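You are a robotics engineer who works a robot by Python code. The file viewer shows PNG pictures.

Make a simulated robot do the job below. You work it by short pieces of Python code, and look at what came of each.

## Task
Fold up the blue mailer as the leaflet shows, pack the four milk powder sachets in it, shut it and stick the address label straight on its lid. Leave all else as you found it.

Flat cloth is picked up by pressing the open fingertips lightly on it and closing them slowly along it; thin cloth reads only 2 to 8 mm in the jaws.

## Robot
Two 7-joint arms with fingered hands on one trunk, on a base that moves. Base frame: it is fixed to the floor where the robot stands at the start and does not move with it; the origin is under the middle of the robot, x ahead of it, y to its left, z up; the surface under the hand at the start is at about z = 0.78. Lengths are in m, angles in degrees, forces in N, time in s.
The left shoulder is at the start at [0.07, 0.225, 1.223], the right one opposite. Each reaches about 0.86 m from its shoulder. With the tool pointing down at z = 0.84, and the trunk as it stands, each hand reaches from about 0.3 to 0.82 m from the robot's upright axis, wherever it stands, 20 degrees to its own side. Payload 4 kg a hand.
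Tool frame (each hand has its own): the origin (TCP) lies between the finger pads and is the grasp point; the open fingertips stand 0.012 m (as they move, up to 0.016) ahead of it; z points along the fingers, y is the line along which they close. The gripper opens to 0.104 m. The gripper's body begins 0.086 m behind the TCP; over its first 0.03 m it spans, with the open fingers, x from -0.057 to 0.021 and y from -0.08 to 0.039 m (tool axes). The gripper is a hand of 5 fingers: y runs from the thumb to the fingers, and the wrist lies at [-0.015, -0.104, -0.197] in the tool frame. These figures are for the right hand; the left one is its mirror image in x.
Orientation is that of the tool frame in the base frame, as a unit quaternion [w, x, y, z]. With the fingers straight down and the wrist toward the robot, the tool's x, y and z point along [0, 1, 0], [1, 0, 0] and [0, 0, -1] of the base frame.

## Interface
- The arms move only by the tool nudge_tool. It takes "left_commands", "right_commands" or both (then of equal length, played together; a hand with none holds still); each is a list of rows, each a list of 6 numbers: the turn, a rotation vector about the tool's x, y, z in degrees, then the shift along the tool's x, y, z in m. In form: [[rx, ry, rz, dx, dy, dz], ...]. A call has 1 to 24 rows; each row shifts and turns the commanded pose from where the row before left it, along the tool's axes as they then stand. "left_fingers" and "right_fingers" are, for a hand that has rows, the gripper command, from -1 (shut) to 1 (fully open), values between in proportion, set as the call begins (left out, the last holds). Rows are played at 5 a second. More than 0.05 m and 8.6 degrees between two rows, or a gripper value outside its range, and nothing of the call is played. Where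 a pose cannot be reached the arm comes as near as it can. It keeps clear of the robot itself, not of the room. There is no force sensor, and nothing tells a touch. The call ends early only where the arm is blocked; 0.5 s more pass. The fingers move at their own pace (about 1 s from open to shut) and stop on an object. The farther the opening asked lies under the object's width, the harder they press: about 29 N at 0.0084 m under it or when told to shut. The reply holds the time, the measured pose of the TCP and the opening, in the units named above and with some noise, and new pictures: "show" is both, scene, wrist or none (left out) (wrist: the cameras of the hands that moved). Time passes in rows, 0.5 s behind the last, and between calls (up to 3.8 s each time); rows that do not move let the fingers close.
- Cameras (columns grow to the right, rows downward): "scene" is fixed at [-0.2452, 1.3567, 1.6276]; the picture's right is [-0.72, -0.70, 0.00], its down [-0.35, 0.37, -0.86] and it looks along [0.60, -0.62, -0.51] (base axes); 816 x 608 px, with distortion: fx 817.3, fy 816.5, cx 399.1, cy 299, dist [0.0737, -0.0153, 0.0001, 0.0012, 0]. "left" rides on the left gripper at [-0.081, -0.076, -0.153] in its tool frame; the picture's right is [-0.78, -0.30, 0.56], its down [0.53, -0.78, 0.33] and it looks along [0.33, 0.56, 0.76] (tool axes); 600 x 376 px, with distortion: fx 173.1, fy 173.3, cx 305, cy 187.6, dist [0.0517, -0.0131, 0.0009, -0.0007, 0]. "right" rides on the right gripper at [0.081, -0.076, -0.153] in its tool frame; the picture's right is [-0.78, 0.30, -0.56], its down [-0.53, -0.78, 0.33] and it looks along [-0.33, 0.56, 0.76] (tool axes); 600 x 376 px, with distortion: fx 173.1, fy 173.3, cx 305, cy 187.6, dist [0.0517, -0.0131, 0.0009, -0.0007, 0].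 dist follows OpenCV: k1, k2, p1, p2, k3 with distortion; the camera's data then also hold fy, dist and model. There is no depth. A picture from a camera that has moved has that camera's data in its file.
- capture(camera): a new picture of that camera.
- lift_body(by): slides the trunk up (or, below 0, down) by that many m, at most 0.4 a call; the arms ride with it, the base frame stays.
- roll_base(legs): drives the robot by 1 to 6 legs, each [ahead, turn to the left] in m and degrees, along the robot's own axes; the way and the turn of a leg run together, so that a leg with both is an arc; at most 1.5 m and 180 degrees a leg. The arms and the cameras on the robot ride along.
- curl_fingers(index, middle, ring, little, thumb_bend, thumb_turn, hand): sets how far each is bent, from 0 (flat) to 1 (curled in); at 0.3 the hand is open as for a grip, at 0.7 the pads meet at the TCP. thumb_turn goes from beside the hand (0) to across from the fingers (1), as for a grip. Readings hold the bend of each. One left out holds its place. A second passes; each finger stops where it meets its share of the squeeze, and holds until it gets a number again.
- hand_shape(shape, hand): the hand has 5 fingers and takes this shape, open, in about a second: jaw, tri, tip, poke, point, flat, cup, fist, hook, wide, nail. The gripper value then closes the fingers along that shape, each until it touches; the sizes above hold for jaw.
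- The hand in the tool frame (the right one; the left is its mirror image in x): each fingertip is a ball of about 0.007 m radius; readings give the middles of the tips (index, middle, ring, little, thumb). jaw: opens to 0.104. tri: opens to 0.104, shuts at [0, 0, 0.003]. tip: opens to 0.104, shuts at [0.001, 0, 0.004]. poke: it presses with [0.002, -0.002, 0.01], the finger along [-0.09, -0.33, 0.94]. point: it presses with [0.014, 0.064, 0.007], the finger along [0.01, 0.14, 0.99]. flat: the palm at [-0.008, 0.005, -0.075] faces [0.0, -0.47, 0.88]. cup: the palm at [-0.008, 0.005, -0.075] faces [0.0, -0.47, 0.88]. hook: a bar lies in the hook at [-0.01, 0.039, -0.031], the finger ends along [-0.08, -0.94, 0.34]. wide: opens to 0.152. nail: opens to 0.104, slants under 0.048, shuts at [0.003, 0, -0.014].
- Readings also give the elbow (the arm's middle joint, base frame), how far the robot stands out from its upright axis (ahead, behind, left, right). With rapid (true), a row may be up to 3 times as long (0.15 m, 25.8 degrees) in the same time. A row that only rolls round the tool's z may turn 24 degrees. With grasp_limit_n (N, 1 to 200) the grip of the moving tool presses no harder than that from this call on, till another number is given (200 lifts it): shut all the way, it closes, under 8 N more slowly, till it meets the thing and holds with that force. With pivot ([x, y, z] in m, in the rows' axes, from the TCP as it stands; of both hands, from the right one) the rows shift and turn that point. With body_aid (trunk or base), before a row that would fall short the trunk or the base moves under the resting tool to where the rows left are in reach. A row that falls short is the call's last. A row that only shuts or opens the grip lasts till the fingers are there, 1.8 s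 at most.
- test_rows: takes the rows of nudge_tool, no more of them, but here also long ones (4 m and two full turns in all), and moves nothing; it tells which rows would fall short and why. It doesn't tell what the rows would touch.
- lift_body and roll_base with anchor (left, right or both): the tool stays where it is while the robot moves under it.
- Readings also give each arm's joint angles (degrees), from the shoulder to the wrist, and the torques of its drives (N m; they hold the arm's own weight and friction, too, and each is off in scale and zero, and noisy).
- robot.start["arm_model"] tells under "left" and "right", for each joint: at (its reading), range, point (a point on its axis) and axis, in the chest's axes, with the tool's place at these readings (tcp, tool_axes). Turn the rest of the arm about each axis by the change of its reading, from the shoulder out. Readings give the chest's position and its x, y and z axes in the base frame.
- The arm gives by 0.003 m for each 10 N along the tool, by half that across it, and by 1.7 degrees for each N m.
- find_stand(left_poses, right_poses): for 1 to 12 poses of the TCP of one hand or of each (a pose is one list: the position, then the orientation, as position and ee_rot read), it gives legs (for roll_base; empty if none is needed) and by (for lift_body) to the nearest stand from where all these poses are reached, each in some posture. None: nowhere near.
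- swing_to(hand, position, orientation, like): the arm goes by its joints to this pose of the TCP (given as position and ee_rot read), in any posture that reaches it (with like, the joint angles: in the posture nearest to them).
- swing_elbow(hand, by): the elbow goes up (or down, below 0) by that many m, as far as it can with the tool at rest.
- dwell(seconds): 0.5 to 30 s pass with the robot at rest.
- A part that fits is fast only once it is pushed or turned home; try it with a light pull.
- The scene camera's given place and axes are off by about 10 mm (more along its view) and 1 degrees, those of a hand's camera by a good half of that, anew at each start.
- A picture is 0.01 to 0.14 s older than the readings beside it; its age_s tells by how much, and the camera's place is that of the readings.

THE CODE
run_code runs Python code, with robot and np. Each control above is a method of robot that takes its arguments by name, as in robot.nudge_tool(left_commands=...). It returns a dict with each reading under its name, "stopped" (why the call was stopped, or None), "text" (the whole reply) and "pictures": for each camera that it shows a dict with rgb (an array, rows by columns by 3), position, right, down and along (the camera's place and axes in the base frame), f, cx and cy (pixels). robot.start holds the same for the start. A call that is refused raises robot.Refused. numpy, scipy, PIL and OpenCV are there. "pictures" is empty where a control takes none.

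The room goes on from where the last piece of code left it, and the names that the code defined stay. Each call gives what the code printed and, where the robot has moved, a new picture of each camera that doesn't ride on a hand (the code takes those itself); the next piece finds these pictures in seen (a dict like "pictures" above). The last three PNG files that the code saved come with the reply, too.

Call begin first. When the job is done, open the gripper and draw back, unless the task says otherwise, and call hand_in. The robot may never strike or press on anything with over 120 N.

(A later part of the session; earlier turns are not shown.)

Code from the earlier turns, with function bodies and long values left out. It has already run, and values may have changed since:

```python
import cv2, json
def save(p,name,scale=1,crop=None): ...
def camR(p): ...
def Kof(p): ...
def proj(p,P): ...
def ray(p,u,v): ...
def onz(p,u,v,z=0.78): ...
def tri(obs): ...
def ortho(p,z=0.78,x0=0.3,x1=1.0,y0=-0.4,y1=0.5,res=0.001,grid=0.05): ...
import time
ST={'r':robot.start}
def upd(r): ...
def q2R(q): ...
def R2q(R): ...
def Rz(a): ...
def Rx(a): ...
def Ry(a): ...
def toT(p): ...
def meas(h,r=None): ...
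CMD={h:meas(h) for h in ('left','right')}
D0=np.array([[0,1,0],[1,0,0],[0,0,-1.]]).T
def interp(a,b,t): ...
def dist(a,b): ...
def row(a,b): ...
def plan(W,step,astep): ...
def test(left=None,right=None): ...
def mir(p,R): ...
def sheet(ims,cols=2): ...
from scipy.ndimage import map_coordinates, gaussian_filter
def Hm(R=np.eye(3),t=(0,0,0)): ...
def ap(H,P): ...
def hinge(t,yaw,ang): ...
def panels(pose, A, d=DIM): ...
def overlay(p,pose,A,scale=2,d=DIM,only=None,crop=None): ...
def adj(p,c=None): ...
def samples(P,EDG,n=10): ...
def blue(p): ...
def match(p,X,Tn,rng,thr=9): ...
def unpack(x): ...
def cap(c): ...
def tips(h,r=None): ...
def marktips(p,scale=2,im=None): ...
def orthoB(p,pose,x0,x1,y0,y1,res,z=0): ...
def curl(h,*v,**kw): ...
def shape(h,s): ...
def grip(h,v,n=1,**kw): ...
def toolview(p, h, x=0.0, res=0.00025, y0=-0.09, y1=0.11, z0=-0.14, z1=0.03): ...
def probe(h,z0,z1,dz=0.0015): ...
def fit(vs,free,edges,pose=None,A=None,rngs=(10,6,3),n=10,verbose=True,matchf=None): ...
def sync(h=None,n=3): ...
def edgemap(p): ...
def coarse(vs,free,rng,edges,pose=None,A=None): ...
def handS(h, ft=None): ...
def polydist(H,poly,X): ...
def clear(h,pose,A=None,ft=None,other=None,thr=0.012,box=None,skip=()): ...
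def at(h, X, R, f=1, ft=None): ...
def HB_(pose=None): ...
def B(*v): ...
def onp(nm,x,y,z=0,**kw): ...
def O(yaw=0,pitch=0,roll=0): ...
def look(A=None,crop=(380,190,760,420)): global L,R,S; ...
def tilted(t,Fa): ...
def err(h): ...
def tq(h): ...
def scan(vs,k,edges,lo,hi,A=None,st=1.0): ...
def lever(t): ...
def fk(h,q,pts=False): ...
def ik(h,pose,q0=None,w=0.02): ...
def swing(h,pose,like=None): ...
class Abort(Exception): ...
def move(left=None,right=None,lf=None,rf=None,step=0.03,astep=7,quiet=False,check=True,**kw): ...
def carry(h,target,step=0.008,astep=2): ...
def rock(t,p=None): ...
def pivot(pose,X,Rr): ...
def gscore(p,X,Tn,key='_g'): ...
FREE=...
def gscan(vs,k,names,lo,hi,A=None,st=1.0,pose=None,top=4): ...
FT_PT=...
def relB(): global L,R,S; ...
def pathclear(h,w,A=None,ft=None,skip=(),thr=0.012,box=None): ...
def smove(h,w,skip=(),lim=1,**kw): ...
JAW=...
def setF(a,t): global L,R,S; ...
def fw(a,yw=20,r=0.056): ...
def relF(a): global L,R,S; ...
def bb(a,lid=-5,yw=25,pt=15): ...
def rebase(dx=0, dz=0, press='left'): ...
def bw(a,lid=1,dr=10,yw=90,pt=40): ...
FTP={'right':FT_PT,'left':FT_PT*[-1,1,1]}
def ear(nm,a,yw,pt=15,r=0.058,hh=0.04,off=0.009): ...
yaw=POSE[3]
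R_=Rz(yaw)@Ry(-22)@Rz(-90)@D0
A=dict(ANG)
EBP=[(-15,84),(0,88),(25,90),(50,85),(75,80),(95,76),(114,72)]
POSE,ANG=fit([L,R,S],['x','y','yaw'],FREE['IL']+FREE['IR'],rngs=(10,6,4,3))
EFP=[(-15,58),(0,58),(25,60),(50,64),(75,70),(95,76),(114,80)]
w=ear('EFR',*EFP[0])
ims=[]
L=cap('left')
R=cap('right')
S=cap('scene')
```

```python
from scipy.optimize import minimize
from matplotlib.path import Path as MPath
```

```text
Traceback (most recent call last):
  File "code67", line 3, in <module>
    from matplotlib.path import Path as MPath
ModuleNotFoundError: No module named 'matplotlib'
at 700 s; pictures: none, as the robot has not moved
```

```python
from scipy.optimize import minimize
def inpoly(poly,q):
    poly=np.array(poly);a=poly;b=np.roll(poly,-1,0);e=b-a
    cr=((a[None,:,1]>q[:,None,1])!=(b[None,:,1]>q[:,None,1]))&(q[:,None,0]<a[None,:,0]+(q[:,None,1]-a[None,:,1])*e[None,:,0]/np.where(e[:,1]==0,1e-12,e[:,1])[None])
    return cr.sum(1)%2==1
def armS(h):
    C_,r_,_=handS(h); p,R_=meas(h); X=p+C_@R_.T
    Ps=fk(h,ST['r'][h+'_joint angles'],True)[2]
    fa=np.linspace(Ps[5],Ps[3],9); ua=np.linspace(Ps[3],Ps[1],8)
    return np.vstack([X,fa,ua]),np.r_[r_,np.full(9,0.05),np.full(8,0.06)]
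_cap2=cap
def cap(c):
    p=_cap2(c); a,b=armS('left'),armS('right'); p['occ']=(np.vstack([a[0],b[0]]),np.r_[a[1],b[1]]); return p
def visible(p,X,P,margin=0.004):
    c=p['position']; D=X-c; Ln=np.linalg.norm(D,axis=1); U=D/Ln[:,None]; vis=np.ones(len(X),bool)
    for H,poly in P.values():
        n=H[:3,2]; den=U@n; t=((H[:3,3]-c)@n)/np.where(abs(den)<1e-9,1e-9,den)
        q=((c+U*t[:,None])-H[:3,3])@H[:3,:2]; vis&=~((t>0)&(t<Ln-margin)&inpoly(poly,q))
    if 'occ' in p:
        Cs,rs=p['occ']; k=np.linalg.norm(Cs-c,axis=1)>rs+0.012; Cs,rs=Cs[k],rs[k]
        t=U@(Cs-c).T; d2=((Cs-c)**2).sum(1)[None]-t*t; vis&=~((t>0)&(t<Ln[:,None])&(d2<(rs[None]+0.002)**2)).any(1)
    uv=proj(p,X); h_,w_=p['rgb'].shape[:2]
    return vis&(uv[:,0]>3)&(uv[:,0]<w_-4)&(uv[:,1]>3)&(uv[:,1]<h_-4)
def overlay2(p,pose=None,A=None,scale=2,crop=None,gam=0.75):
    pose=POSE if pose is None else pose; A=A or ANG; P=panels(pose,A)
    im=cv2.resize(p['rgb'],None,fx=scale,fy=scale,interpolation=cv2.INTER_CUBIC); im=np.clip(255*(im/255.)**gam,0,255).astype(np.uint8)
    for nm,(H,poly) in P.items():
        poly=np.array(poly+[poly[0]]); pts=np.vstack([np.linspace(poly[i],poly[i+1],max(2,int(np.linalg.norm(poly[i+1]-poly[i])/0.003))) for i in range(len(poly)-1)])
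        X=ap(H,pts); uv=proj(p,X)[visible(p,X,P)]
        for u in uv: cv2.circle(im,tuple(np.round(((u+.5)*scale-.5)*8).astype(int).tolist()),8,(255,230,0),-1,cv2.LINE_AA,3)
    if crop: im=im[int(crop[1]*scale):int(crop[3]*scale),int(crop[0]*scale):int(crop[2]*scale)]
    return im
def gmaps(p,sig):
    key='_g%s'%sig
    if key not in p:
        f=cv2.cvtColor(np.clip(255*(p['rgb']/255.)**0.75,0,255).astype(np.uint8),cv2.COLOR_RGB2LAB).astype(np.float32); f[...,0]*=0.5
        f=np.stack([gaussian_filter(f[...,i],0.7) for i in range(3)],2); gx,gy=np.gradient(f,axis=1),np.gradient(f,axis=0)
        m=np.sqrt((gx**2+gy**2).sum(2)); w=np.minimum(m,4)/(m*m+1e-3)
        p[key]=[gaussian_filter(w*t,sig) for t in ((gx*gx).sum(2),(gx*gy).sum(2),(gy*gy).sum(2))]
    return p[key]
ALLE=[e for k in FREE for e in FREE[k]]
def gfit(vs,free,names=None,pose=None,A=None,sigs=(4,2,1),n=8,verbose=True):
    pose=np.array(POSE if pose is None else pose,float); A=dict(ANG if A is None else A)
    E=ALLE if names is None else sum([FREE[k] for k in names],[]); PI={'x':0,'y':1,'z':2,'yaw':3}
    x=np.array([pose[PI[k]] if k in PI else A[k] for k in free],float); sc=np.array([0.002 if k in ('x','y','z') else 0.6 if k=='yaw' else 2. for k in free])
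    def un(x):
        p=pose.copy();B_=dict(A)
        for k,v in zip(free,x):
            if k in PI: p[PI[k]]=v
            else: B_[k]=float(v)
        return p,B_
    for sig in sigs:
        P=panels(*un(x)); X,_=samples(P,E,n); V=[visible(p,X,P) for p in vs]
        def cost(x):
            X,Tn=samples(panels(*un(x)),E,n); s=0
            for p,v in zip(vs,V):
                if not v.any(): continue
                uv=proj(p,X[v]); t=proj(p,X[v]+0.001*Tn[v])-uv; t/=np.linalg.norm(t,axis=1,keepdims=True)+1e-12
                a,b,c=[map_coordinates(g,[uv[:,1],uv[:,0]],order=1,cval=0) for g in gmaps(p,sig)]
                s+=(a*t[:,1]**2-2*b*t[:,0]*t[:,1]+c*t[:,0]**2).sum()
            return -s
        best=cost(x); st=sig/2*1.0
        for it in range(14):
            imp=False
            for i in range(len(x)):
                for d in (1,-1):
                    moved=False
                    while True:
                        y=x.copy(); y[i]+=d*st*sc[i]; c=cost(y)
                        if c<best: best=c;x=y;imp=moved=True
                        else: break
                    if moved: break
            if not imp:
                st/=2
                if st<sig/10: break
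    if verbose: print('gfit %.2f'%(-best/max(1,sum(v.sum() for v in V))),{k:round(float(v),4 if k in ('x','y','z') else 1) for k,v in zip(free,x)})
    return un(x)
def look(A=None,crop=(440,120,760,440),new=True):
    global L,R,S
    if new: L=cap('left');R=cap('right');S=cap('scene')
    save(np.vstack([overlay2(L,A=A),overlay2(R,A=A)]),'a.png'); save(overlay2(S,A=A,scale=3,crop=crop),'b.png')
def refit(free,**kw):
    global L,R,S,POSE,ANG
    L=cap('left');R=cap('right');S=cap('scene'); POSE,ANG=gfit([L,R,S],free,**kw)
t0=time.time(); ANG.update(EFR=90,F=85); POSE[3]=-1.5
refit(['x','y','yaw','F','B','EFR','EBR','DR']); print(time.time()-t0)
look(new=False)
```

```text
gfit 3.28 {'x': 0.3702, 'y': -0.0088, 'yaw': -3.1, 'F': 79.0, 'B': 75.5, 'EFR': 84.0, 'EBR': 92.2, 'DR': 8.8}
20.44330358505249
at 703 s; pictures: a.png, b.png
```

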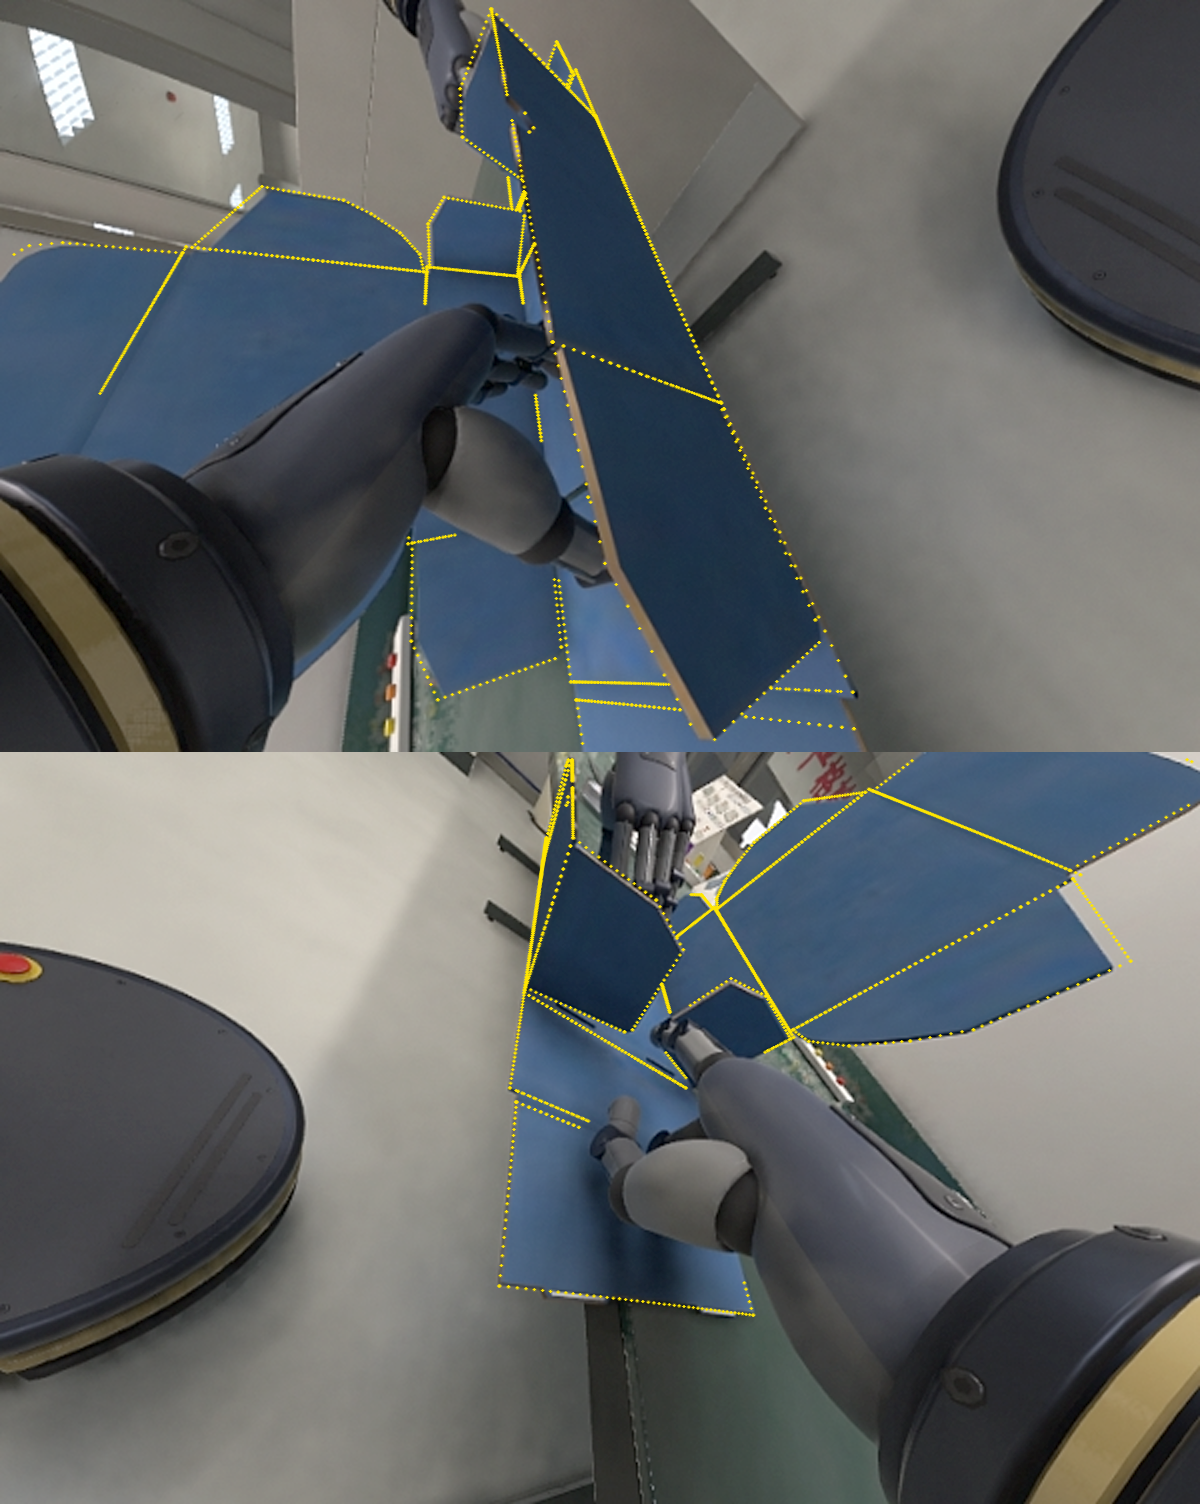

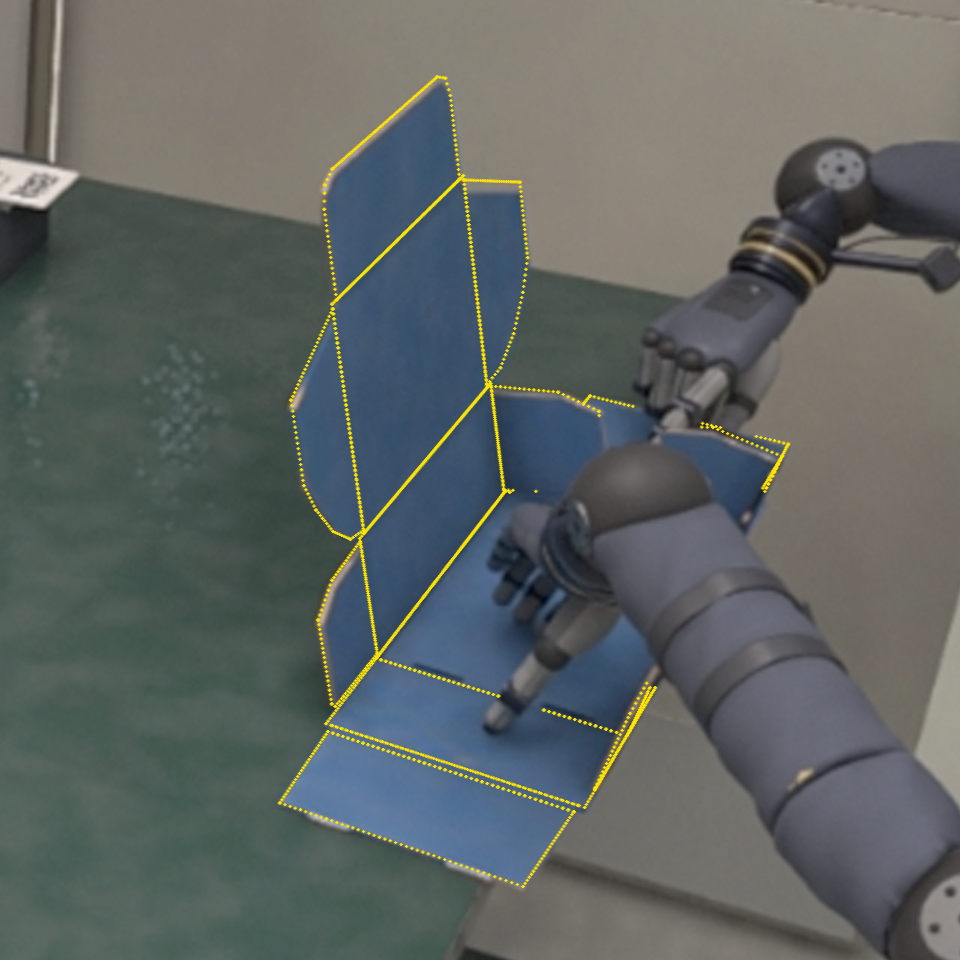

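```python
def setpoint(h):
    shape(h,'point'); curl(h,index=0); upd(robot.dwell(seconds=1))
move(left=(CMD['left'][0]+[0,0,0.02],None),step=0.008,quiet=True)
smove('left',[(CMD['left'][0]+[0.015,0.02,0.09],O(-85,0)),([0.37,0.30,0.93],O(-80,10))])
smove('right',[(CMD['right'][0]+[0,-0.04,0.02],None),([0.35,-0.25,0.93],O(80,5))])
shape('right','jaw'); setpoint('left'); print(ST['r']['left_fingertips'],ST['r']['right_fingertips'])
def holdpose(h,x=0.0,y=0.02,yw=86):
    s=1 if h=='right' else -1; return (B(x,-s*y,0.011),O(POSE[3]+s*yw,0))
hold=holdpose('right',0.005,0.025)
print(clear('right',hold,dict(ANG,B=90,F=90,EBL=114,EFL=114)))
smove('right',[(hold[0]+[-0.005,-0.01,0.12],hold[1]),(hold[0]+[0,0,0.012],hold[1])])
move(right=(hold[0]+[0,0,-0.009],hold[1]),step=0.005); print(tips('right')[:,2])
refit(['x','y','yaw','F','B','EFL','EBL'],sigs=(2,1))
look(new=False)
```

```text
near {'bot': ('idxT', 11, 0.0)}
left at [0.3705 0.2982 0.928 ] err [ 0.5 -1.8 -2. ] ang 0.2 w 0.0981 J [25, 57, -14, 99, 103, -84, -59]
near {'IR': ('th2', 11, 0.0)}
right at [ 0.3511 -0.2503  0.9299] err [ 1.1 -0.3 -0.1] ang 0.1 w 0.0506 J [27, 58, -20, 110, 98, -81, -48]
[[-0.0106, 0.0921, -0.0193], [0.009, -0.0075, -0.057], [0.025, -0.0094, -0.0617], [0.0374, -0.0102, -0.0661], [-0.0183, 0.0313, -0.0256]] [[0.0062, 0.0588, 0.0031], [-0.0111, 0.0589, 0.0037], [-0.0272, 0.0589, -0.0006], [-0.0429, 0.0567, -0.0188], [-0.0001, -0.0583, 0.0016]]
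{'bot': ('midT', -1), 'B': ('lit1', 10), 'Lid': ('lit1', 9), 'table': ('midT', 2)}
near {'bot': ('midT', 11, 1.0)}
right at [ 0.3729 -0.0331  0.8045] err [-1.   0.9 -0.5] ang 0.2 w 0.0986 J [36, 27, -49, 100, 66, -72, -34]
right at [ 0.3727 -0.0346  0.7918] err [-1.2 -0.6  7.8] ang 1.5 w 0.0977 J [35, 28, -49, 99, 66, -70, -36]
[0.7902 0.79   0.7941 0.8124 0.79  ]
gfit 3.18 {'x': 0.3689, 'y': -0.0095, 'yaw': -3.3, 'F': 80.8, 'B': 75.0, 'EFL': 1.2, 'EBL': 1.5}
at 722 s; pictures: scene, a.png, b.png
```

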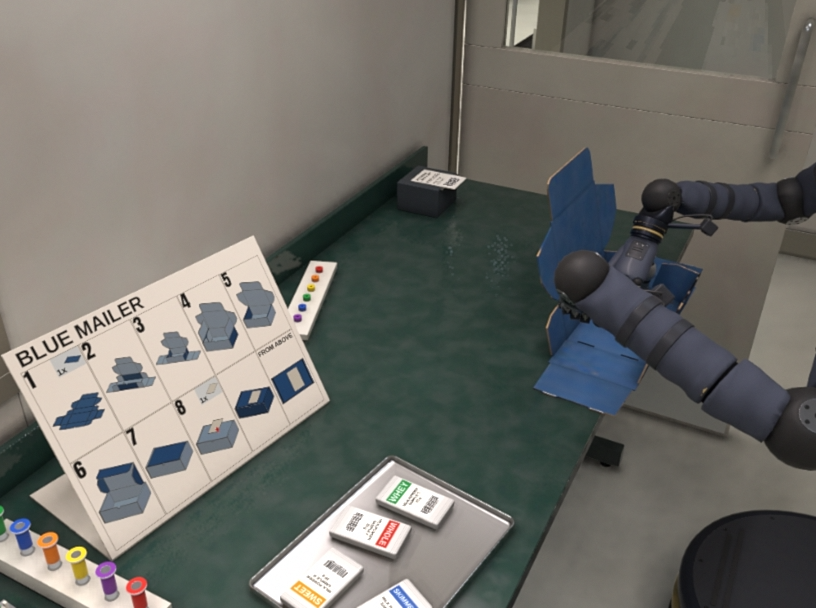

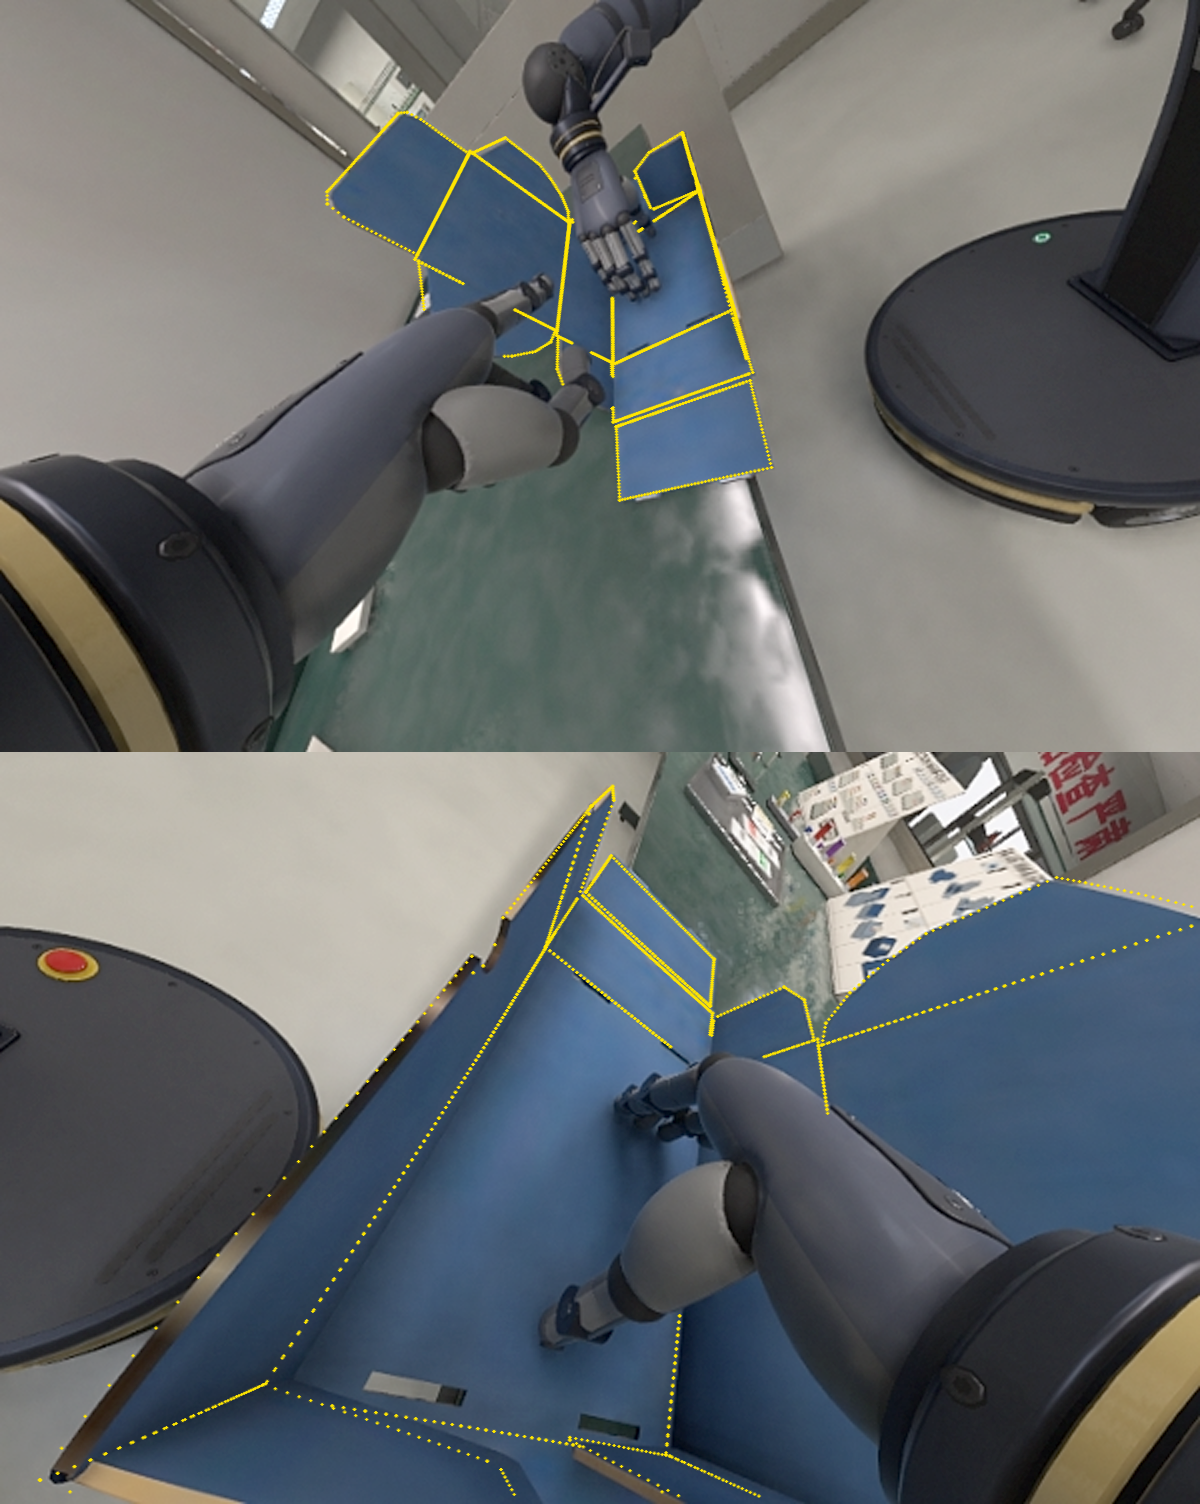

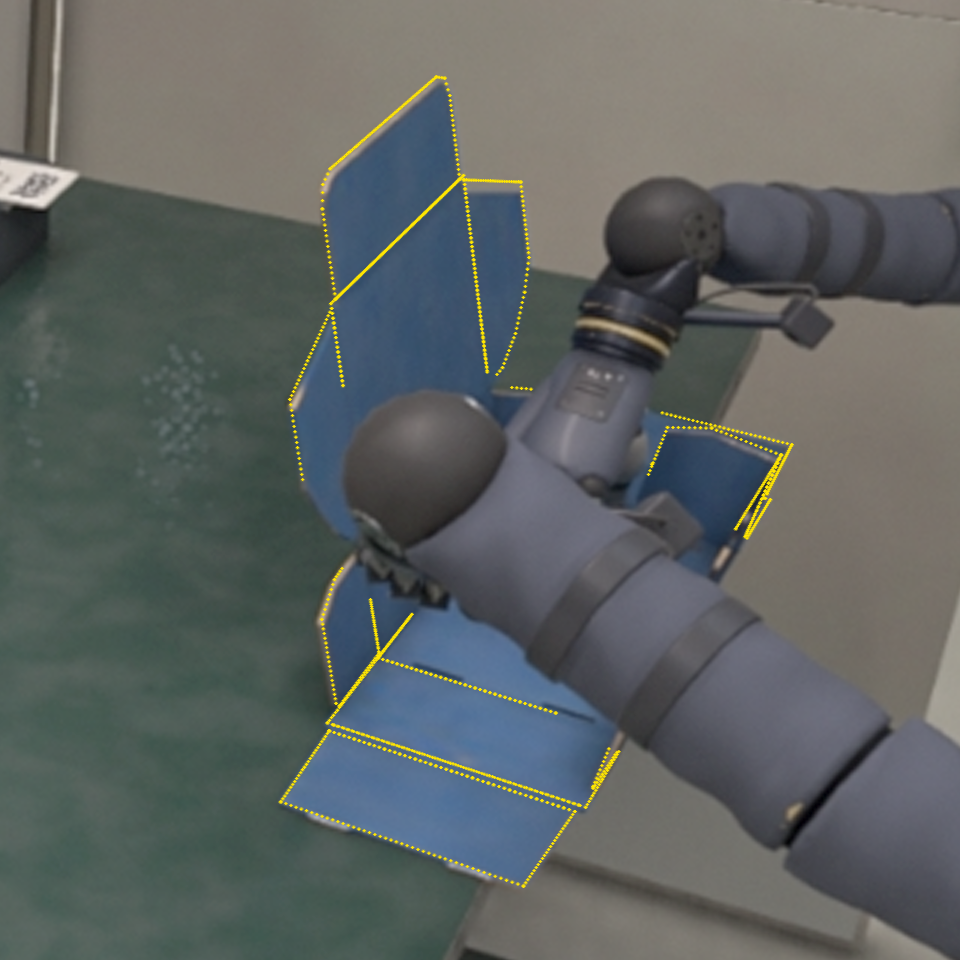

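```python
EBP=[(-18,80),(0,84),(25,88),(50,85),(75,80),(95,76),(114,72)]
w=ear('EBL',*EBP[0])
smove('left',[(w[0]+[-0.02,0.04,0.05],w[1]),(w[0]+[0,0.03,0.0],w[1]),w],step=0.02)
ims=[]
for (a,yw),b in zip(EBP[1:],[80,85,86,84,80,78]):
    ANG['B']=b; move(left=ear('EBL',a,yw),step=0.006,astep=3,quiet=True)
    if a in (50,114): print(a,err('left'),err('right')); ims.append(overlay2(cap('left'),A=dict(ANG,EBL=a),scale=1.5))
upd(robot.dwell(seconds=20))
move(left=[ear('EBL',a,yw) for a,yw in ((95,76),(68,80))],step=0.008,astep=3,quiet=True)
ANG.update(EBL=88,B=76)
refit(['x','y','yaw','B','EBL'],sigs=(3,1.5))
ims+=[overlay2(L,scale=1.5),overlay2(R,scale=1.5)]; save(sheet(ims),'a.png')
```

```text
near {'EBL': ('idxT', 10, 0.73), 'IL': ('th2', 7, 0.86), 'table': ('th2', 4, 0.86)}
left at [0.4937 0.2442 0.7629] err [-0.1  1.6 -0. ] ang 0.2 w 0.0512 J [42, 29, -27, 49, 91, -82, -91]
50 [ 0.6  0.6 -0.7] [-1.  -1.   7.8]
114 [ 0.8 -0.1 -0.7] [-0.9 -1.2  8. ]
gfit 2.85 {'x': 0.3693, 'y': -0.0069, 'yaw': -3.1, 'B': 75.2, 'EBL': 91.8}
at 762 s; pictures: scene, a.png
```

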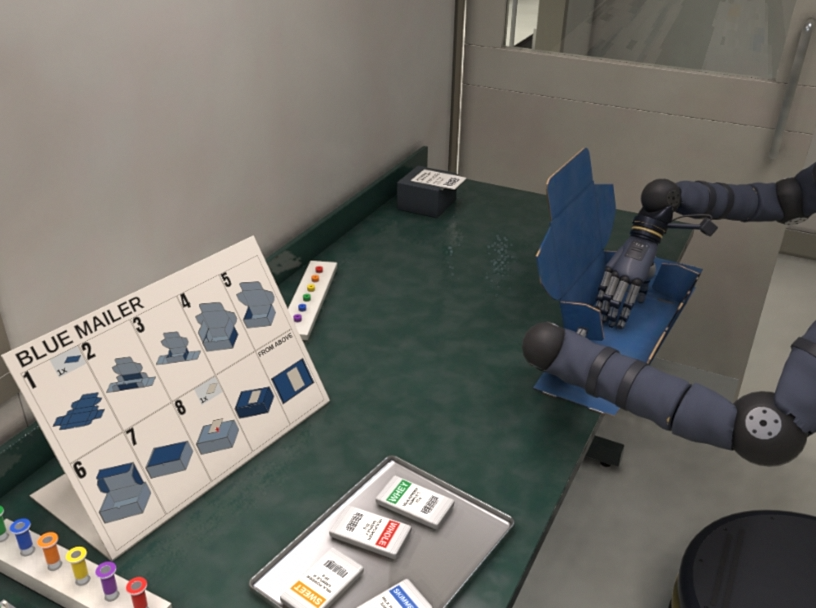

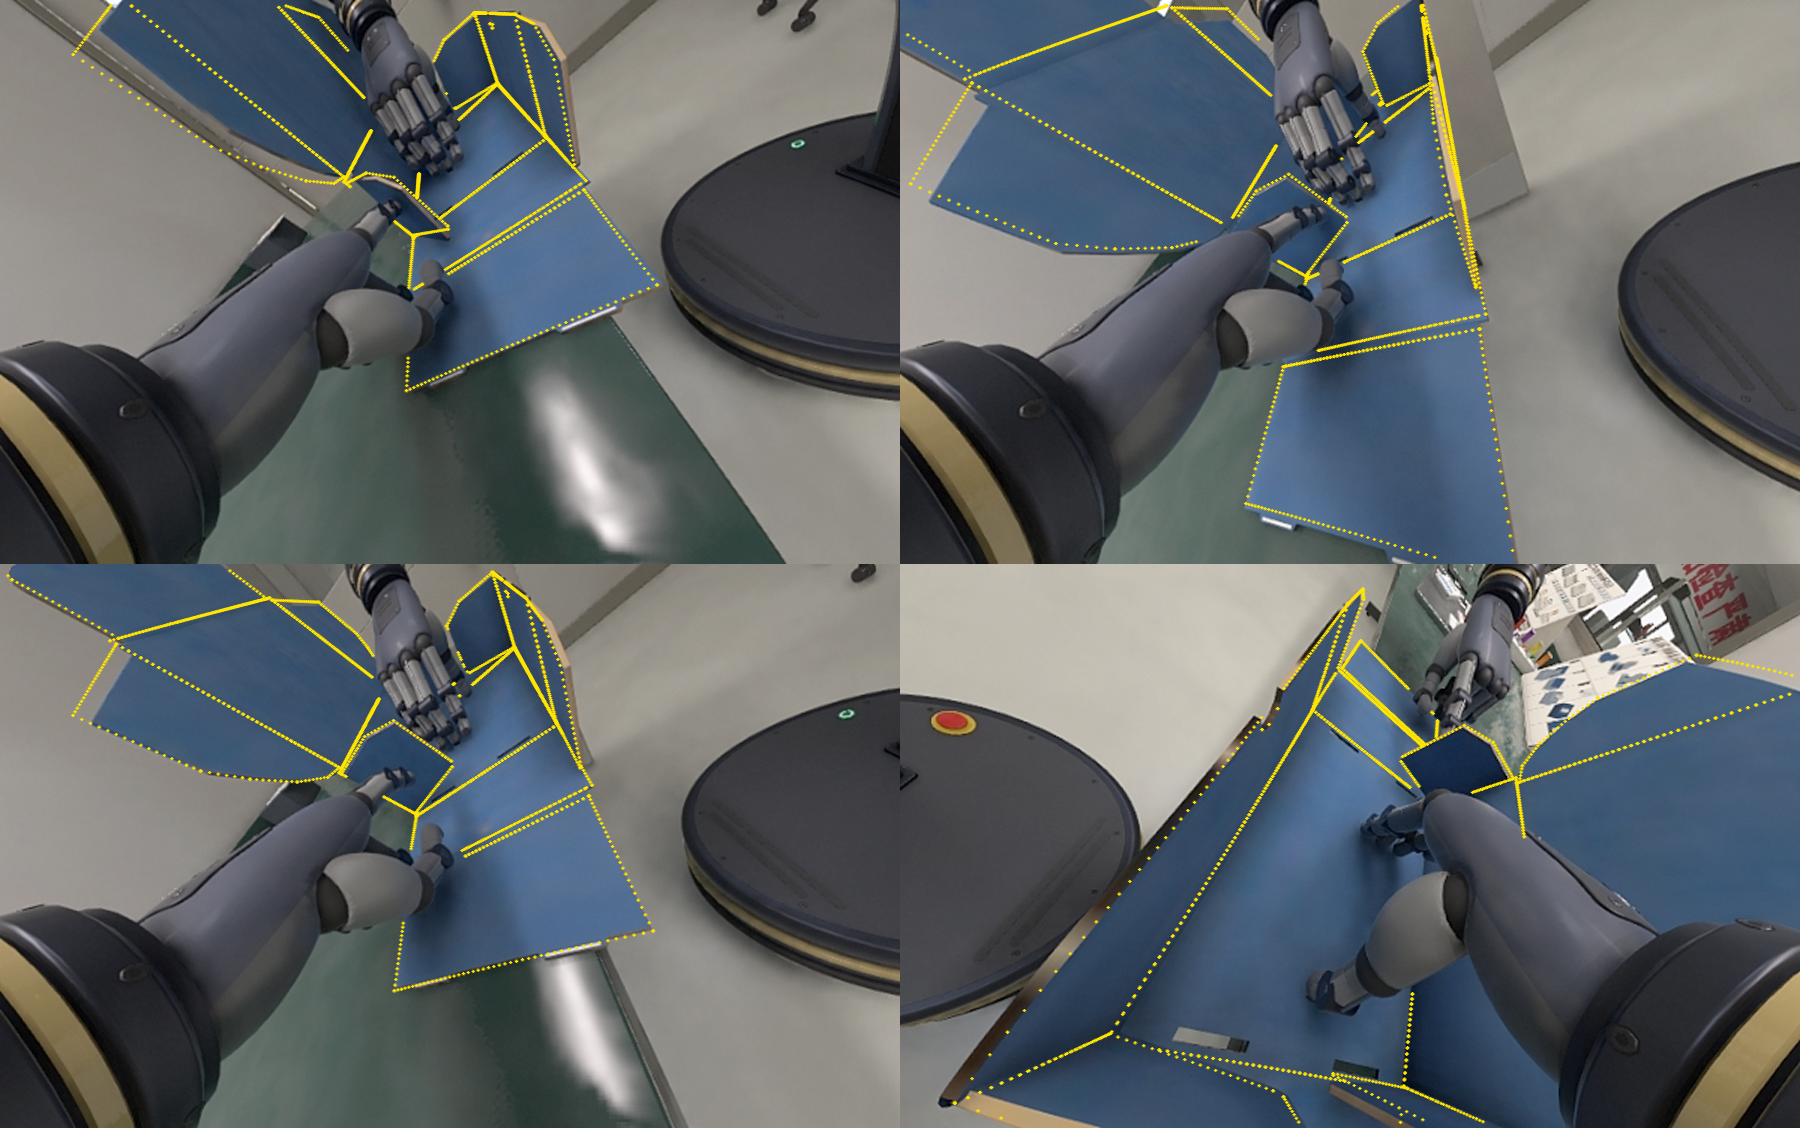

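```python
w=ear('EFL',*EFP[0])
smove('left',[(CMD['left'][0]+[-0.01,0.08,0.015],None),(w[0]+[0.03,0.07,0.02],O(-73,15)),(w[0]+[-0.005,0.04,0.0],w[1]),w],step=0.02)
ims=[]
for (a,yw),f in zip(EFP[1:],[84,88,89,87,83,80]):
    ANG['F']=f; move(left=ear('EFL',a if a<114 else 116,yw,r=0.055),step=0.006,astep=3,quiet=True)
    if a in (50,114): print(a,err('left'),err('right')); ims.append(overlay2(cap('left'),A=dict(ANG,EFL=a),scale=1.5))
upd(robot.dwell(seconds=20))
move(left=[ear('EFL',a,yw) for a,yw in ((95,76),(66,70))],step=0.008,astep=3,quiet=True)
ANG.update(EFL=88,F=79)
refit(['x','y','yaw','F','EFL','EFR'],sigs=(3,1.5))
ims+=[overlay2(L,scale=1.5),overlay2(R,scale=1.5)]; save(sheet(ims),'a.png')
```

```text
left at [0.2399 0.2541 0.7673] err [0.3 1.1 0.5] ang 0.2 w 0.0505 J [-30, 53, 2, 118, 91, -46, -63]
50 [ 0.5  0.3 -1.7] [ 0.1 -0.6  8.5]
114 [ 1.4  0.1 -0.9] [ 0.1 -0.4  8.5]
gfit 2.87 {'x': 0.3697, 'y': -0.0073, 'yaw': -3.1, 'F': 79.8, 'EFL': 92.1, 'EFR': 85.9}
at 802 s; pictures: scene, a.png
```

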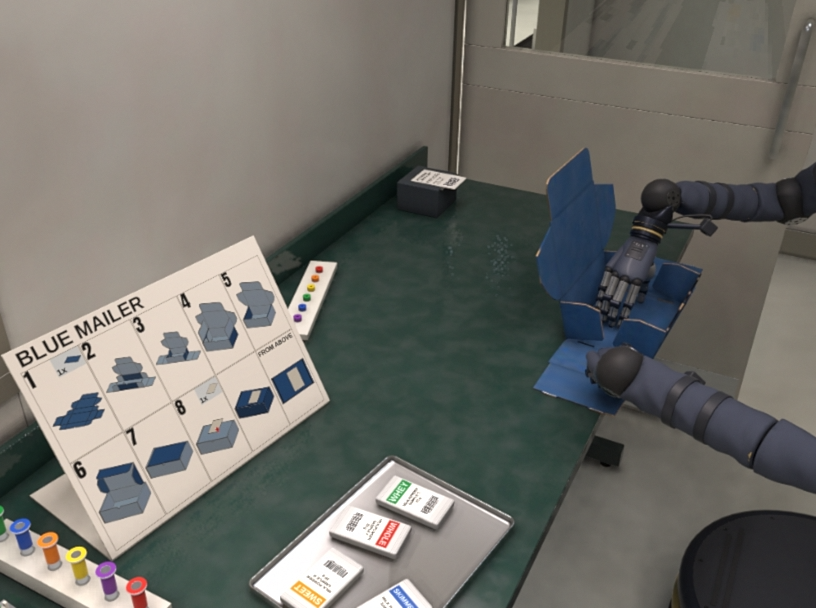

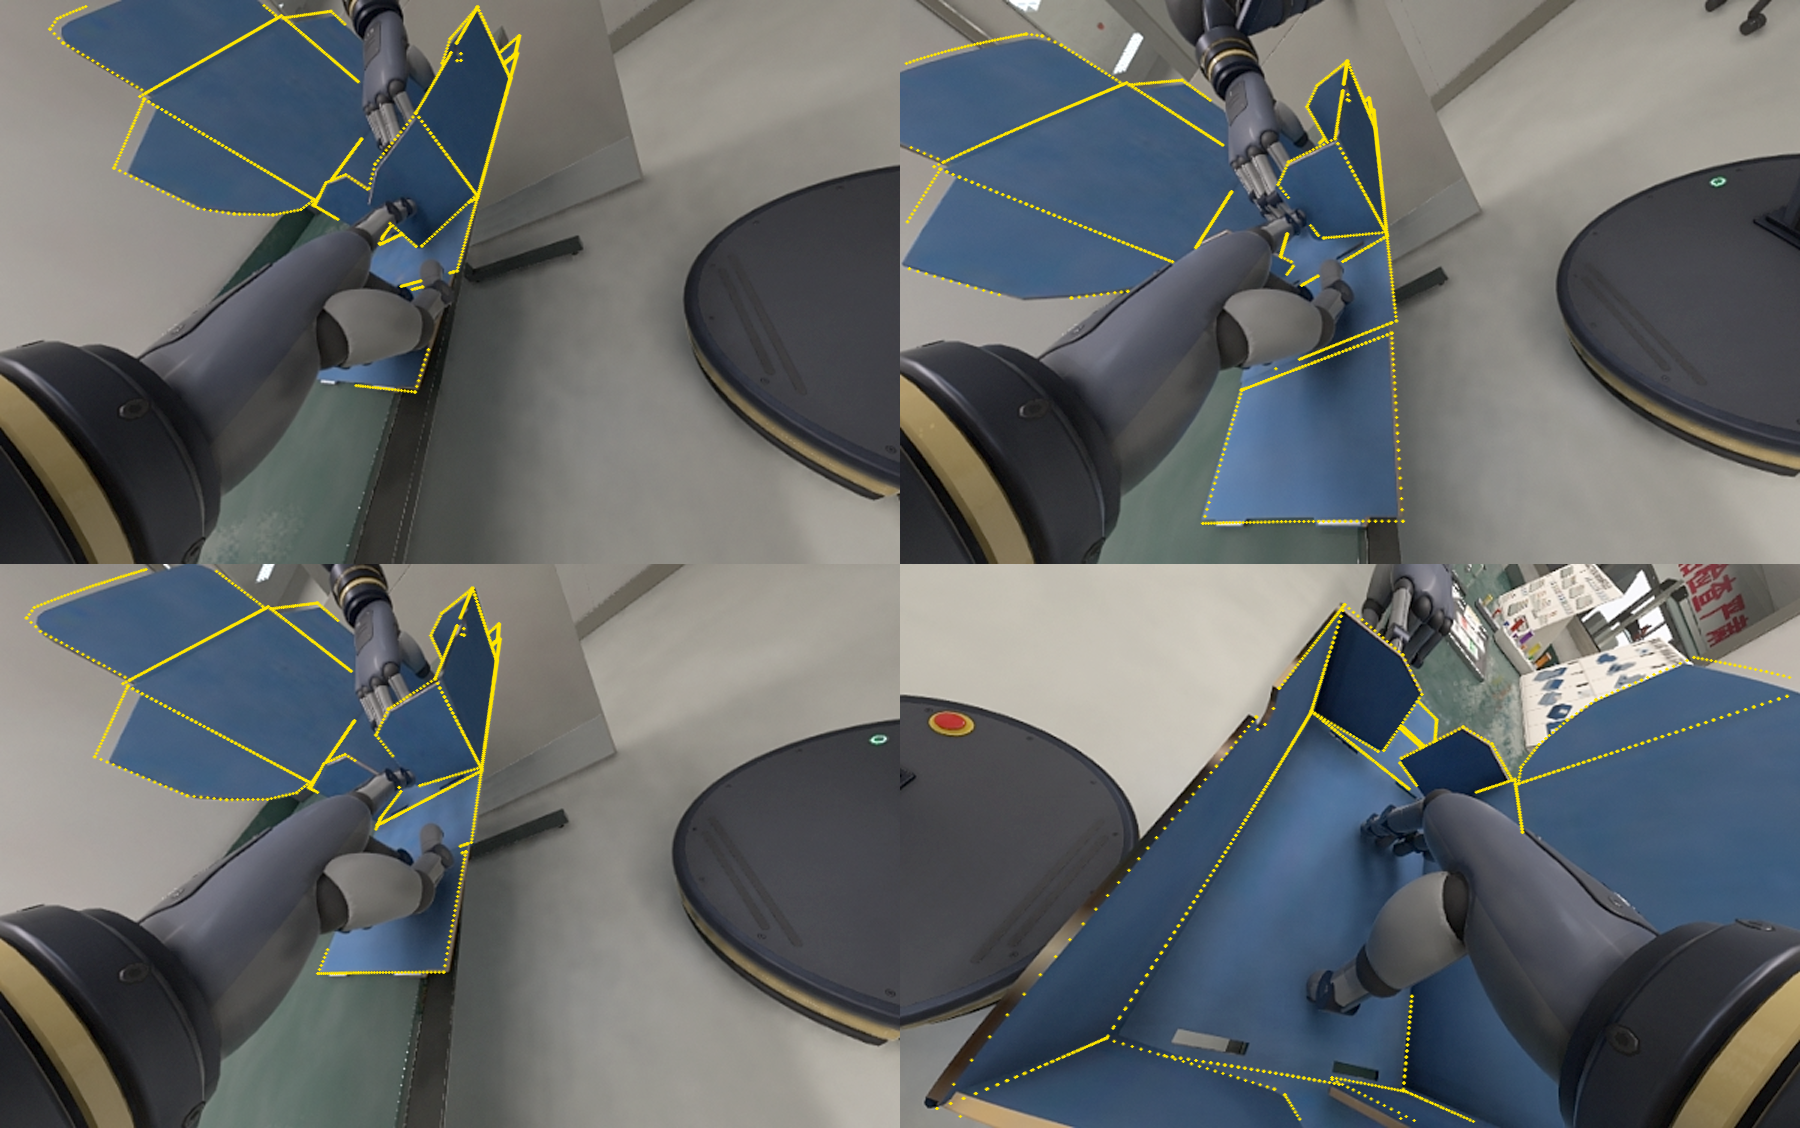

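```python
def fwL(a,yw=-45): return at('left',onp('F',0.056,-0.075,-0.009,F=a),O(POSE[3]+yw,25),0,FTP['left'])
def bwL(a,yw=-88,pt=40):
    A=dict(ANG,B=a,Lid=1.5,DL=3); return at('left',ap(panels(POSE,A)['DL'][0],[(0.036,-0.09,-0.010)])[0],O(POSE[3]+yw,pt),0,FTP['left'])
smove('left',[(CMD['left'][0]+[-0.03,0.04,0.0],None),(fwL(62)[0]+[-0.02,0.08,0],O(-55,22)),fwL(62)],step=0.02)
move(left=[fwL(80),fwL(95)],step=0.005,astep=3); upd(robot.dwell(seconds=6)); print(err('left'))
move(left=[fwL(62)],step=0.008,astep=3,quiet=True)
ANG['F']=88
w=bwL(66)
smove('left',[(CMD['left'][0]+[0,0.14,0.04],O(-60,22)),([0.40,0.32,0.87],O(-80,30)),(w[0]+[0,0.07,0],w[1]),w],step=0.025)
move(left=[bwL(80),bwL(91)],step=0.006,astep=3); print(err('right'))
upd(robot.dwell(seconds=6))
move(left=[bwL(76)],step=0.008,astep=3,quiet=True)
ANG['B']=86
refit(['x','y','yaw','F','B','EFL','EBL'],sigs=(3,1.5))
look(new=False)
```

```text
left at [0.2206 0.1391 0.7619] err [ 1.2 -0.4 -0. ] ang 0.3 w 0.0505 J [-35, 32, -7, 128, 63, -33, -48]
left at [0.2496 0.138  0.7721] err [ 0.1  0.1 -1.2] ang 0.3 w 0.0502 J [-29, 32, -7, 127, 61, -37, -44]
[ 1.  -0.3 -1.2]
Traceback (most recent call last):
  File "code72", line 10, in <module>
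    smove('left',[(CMD['left'][0]+[0,0.14,0.04],O(-60,22)),([0.40,0.32,0.87],O(-80,30)),(w[0]+[0,0.07,0],w[1]),w],step=0.025)
    ~~~~~^^^^^^^^^^^^^^^^^^^^^^^^^^^^^^^^^^^^^^^^^^^^^^^^^^^^^^^^^^^^^^^^^^^^^^^^^^^^^^^^^^^^^^^^^^^^^^^^^^^^^^^^^^^^^^^^^^^^
  File "code53", line 12, in smove
    return move(**{h:w},**kw)
  File "code40", line 12, in move
    if 'every row is in reach' not in t: raise Abort(t[:500])
                                         ^^^^^^^^^^^^^^^^^^^^
Abort: left hand would fall short: row 20, 21 (row 20: the arm is stretched; short by 0.015 m and 1.0 degrees; the last pose is in reach with the trunk moved by -0.05 m; with body_aid the robot looks for a place from which the rows are in reach)
left fingertips at the last pose, as now bent (base frame): [[0.475, 0.271, 0.937], [0.469, 0.374, 0.892], [0.484, 0.382, 0.895], [0.495, 0.388, 0.898], [0.456, 0.318, 0.893]]
at 819 s; pictures: scene
```

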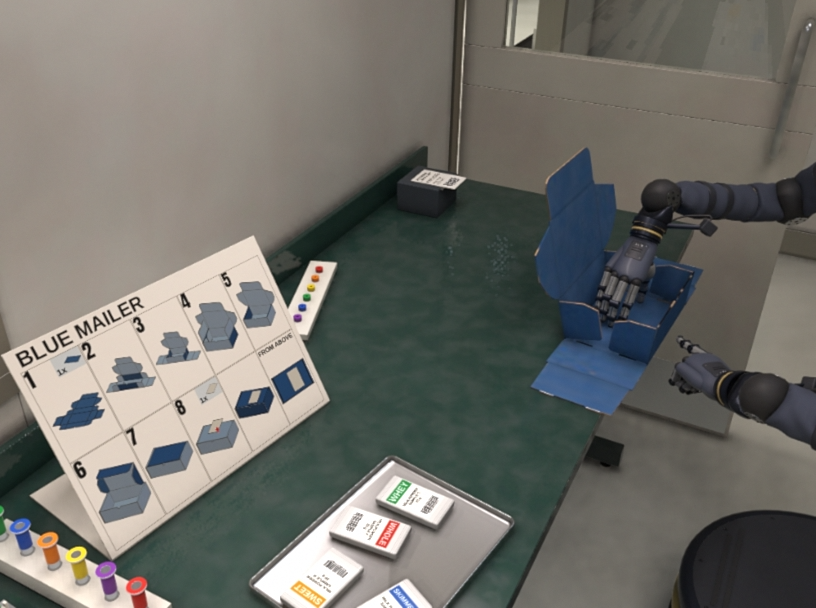

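```python
refit(['x','y','yaw','F','B'],sigs=(3,1.5))
w=bwL(68,-68)
smove('left',[(CMD['left'][0]+[0,0.14,0.04],O(-60,22)),([0.38,0.30,0.87],O(-70,30)),(w[0]+[-0.005,0.055,0],w[1]),w],step=0.025)
move(left=[bwL(80,-78),bwL(91)],step=0.006,astep=3); print(err('right'))
upd(robot.dwell(seconds=6))
move(left=[bwL(76,-75)],step=0.008,astep=3,quiet=True)
ANG['B']=86
refit(['x','y','yaw','F','B','EFL','EBL'],sigs=(3,1.5))
look(new=False)
```

```text
gfit 2.97 {'x': 0.3716, 'y': -0.0073, 'yaw': -3.9, 'F': 89.1, 'B': 75.2}
near {'DL': ('idx1', 2, 1.0)}
left at [0.5226 0.1895 0.855 ] err [ 0.6  0.6 -1.3] ang 0.2 w 0.0505 J [37, 30, -21, 60, 112, -72, -85]
left at [0.4766 0.1933 0.87  ] err [ 0.9  1.3 -1.1] ang 0.4 w 0.0505 J [43, 29, -24, 51, 114, -93, -92]
[ 1.7  0.6 10. ]
gfit 2.99 {'x': 0.3716, 'y': -0.0077, 'yaw': -3.9, 'F': 88.8, 'B': 87.1, 'EFL': 90.6, 'EBL': 89.9}
at 840 s; pictures: scene, a.png, b.png
```

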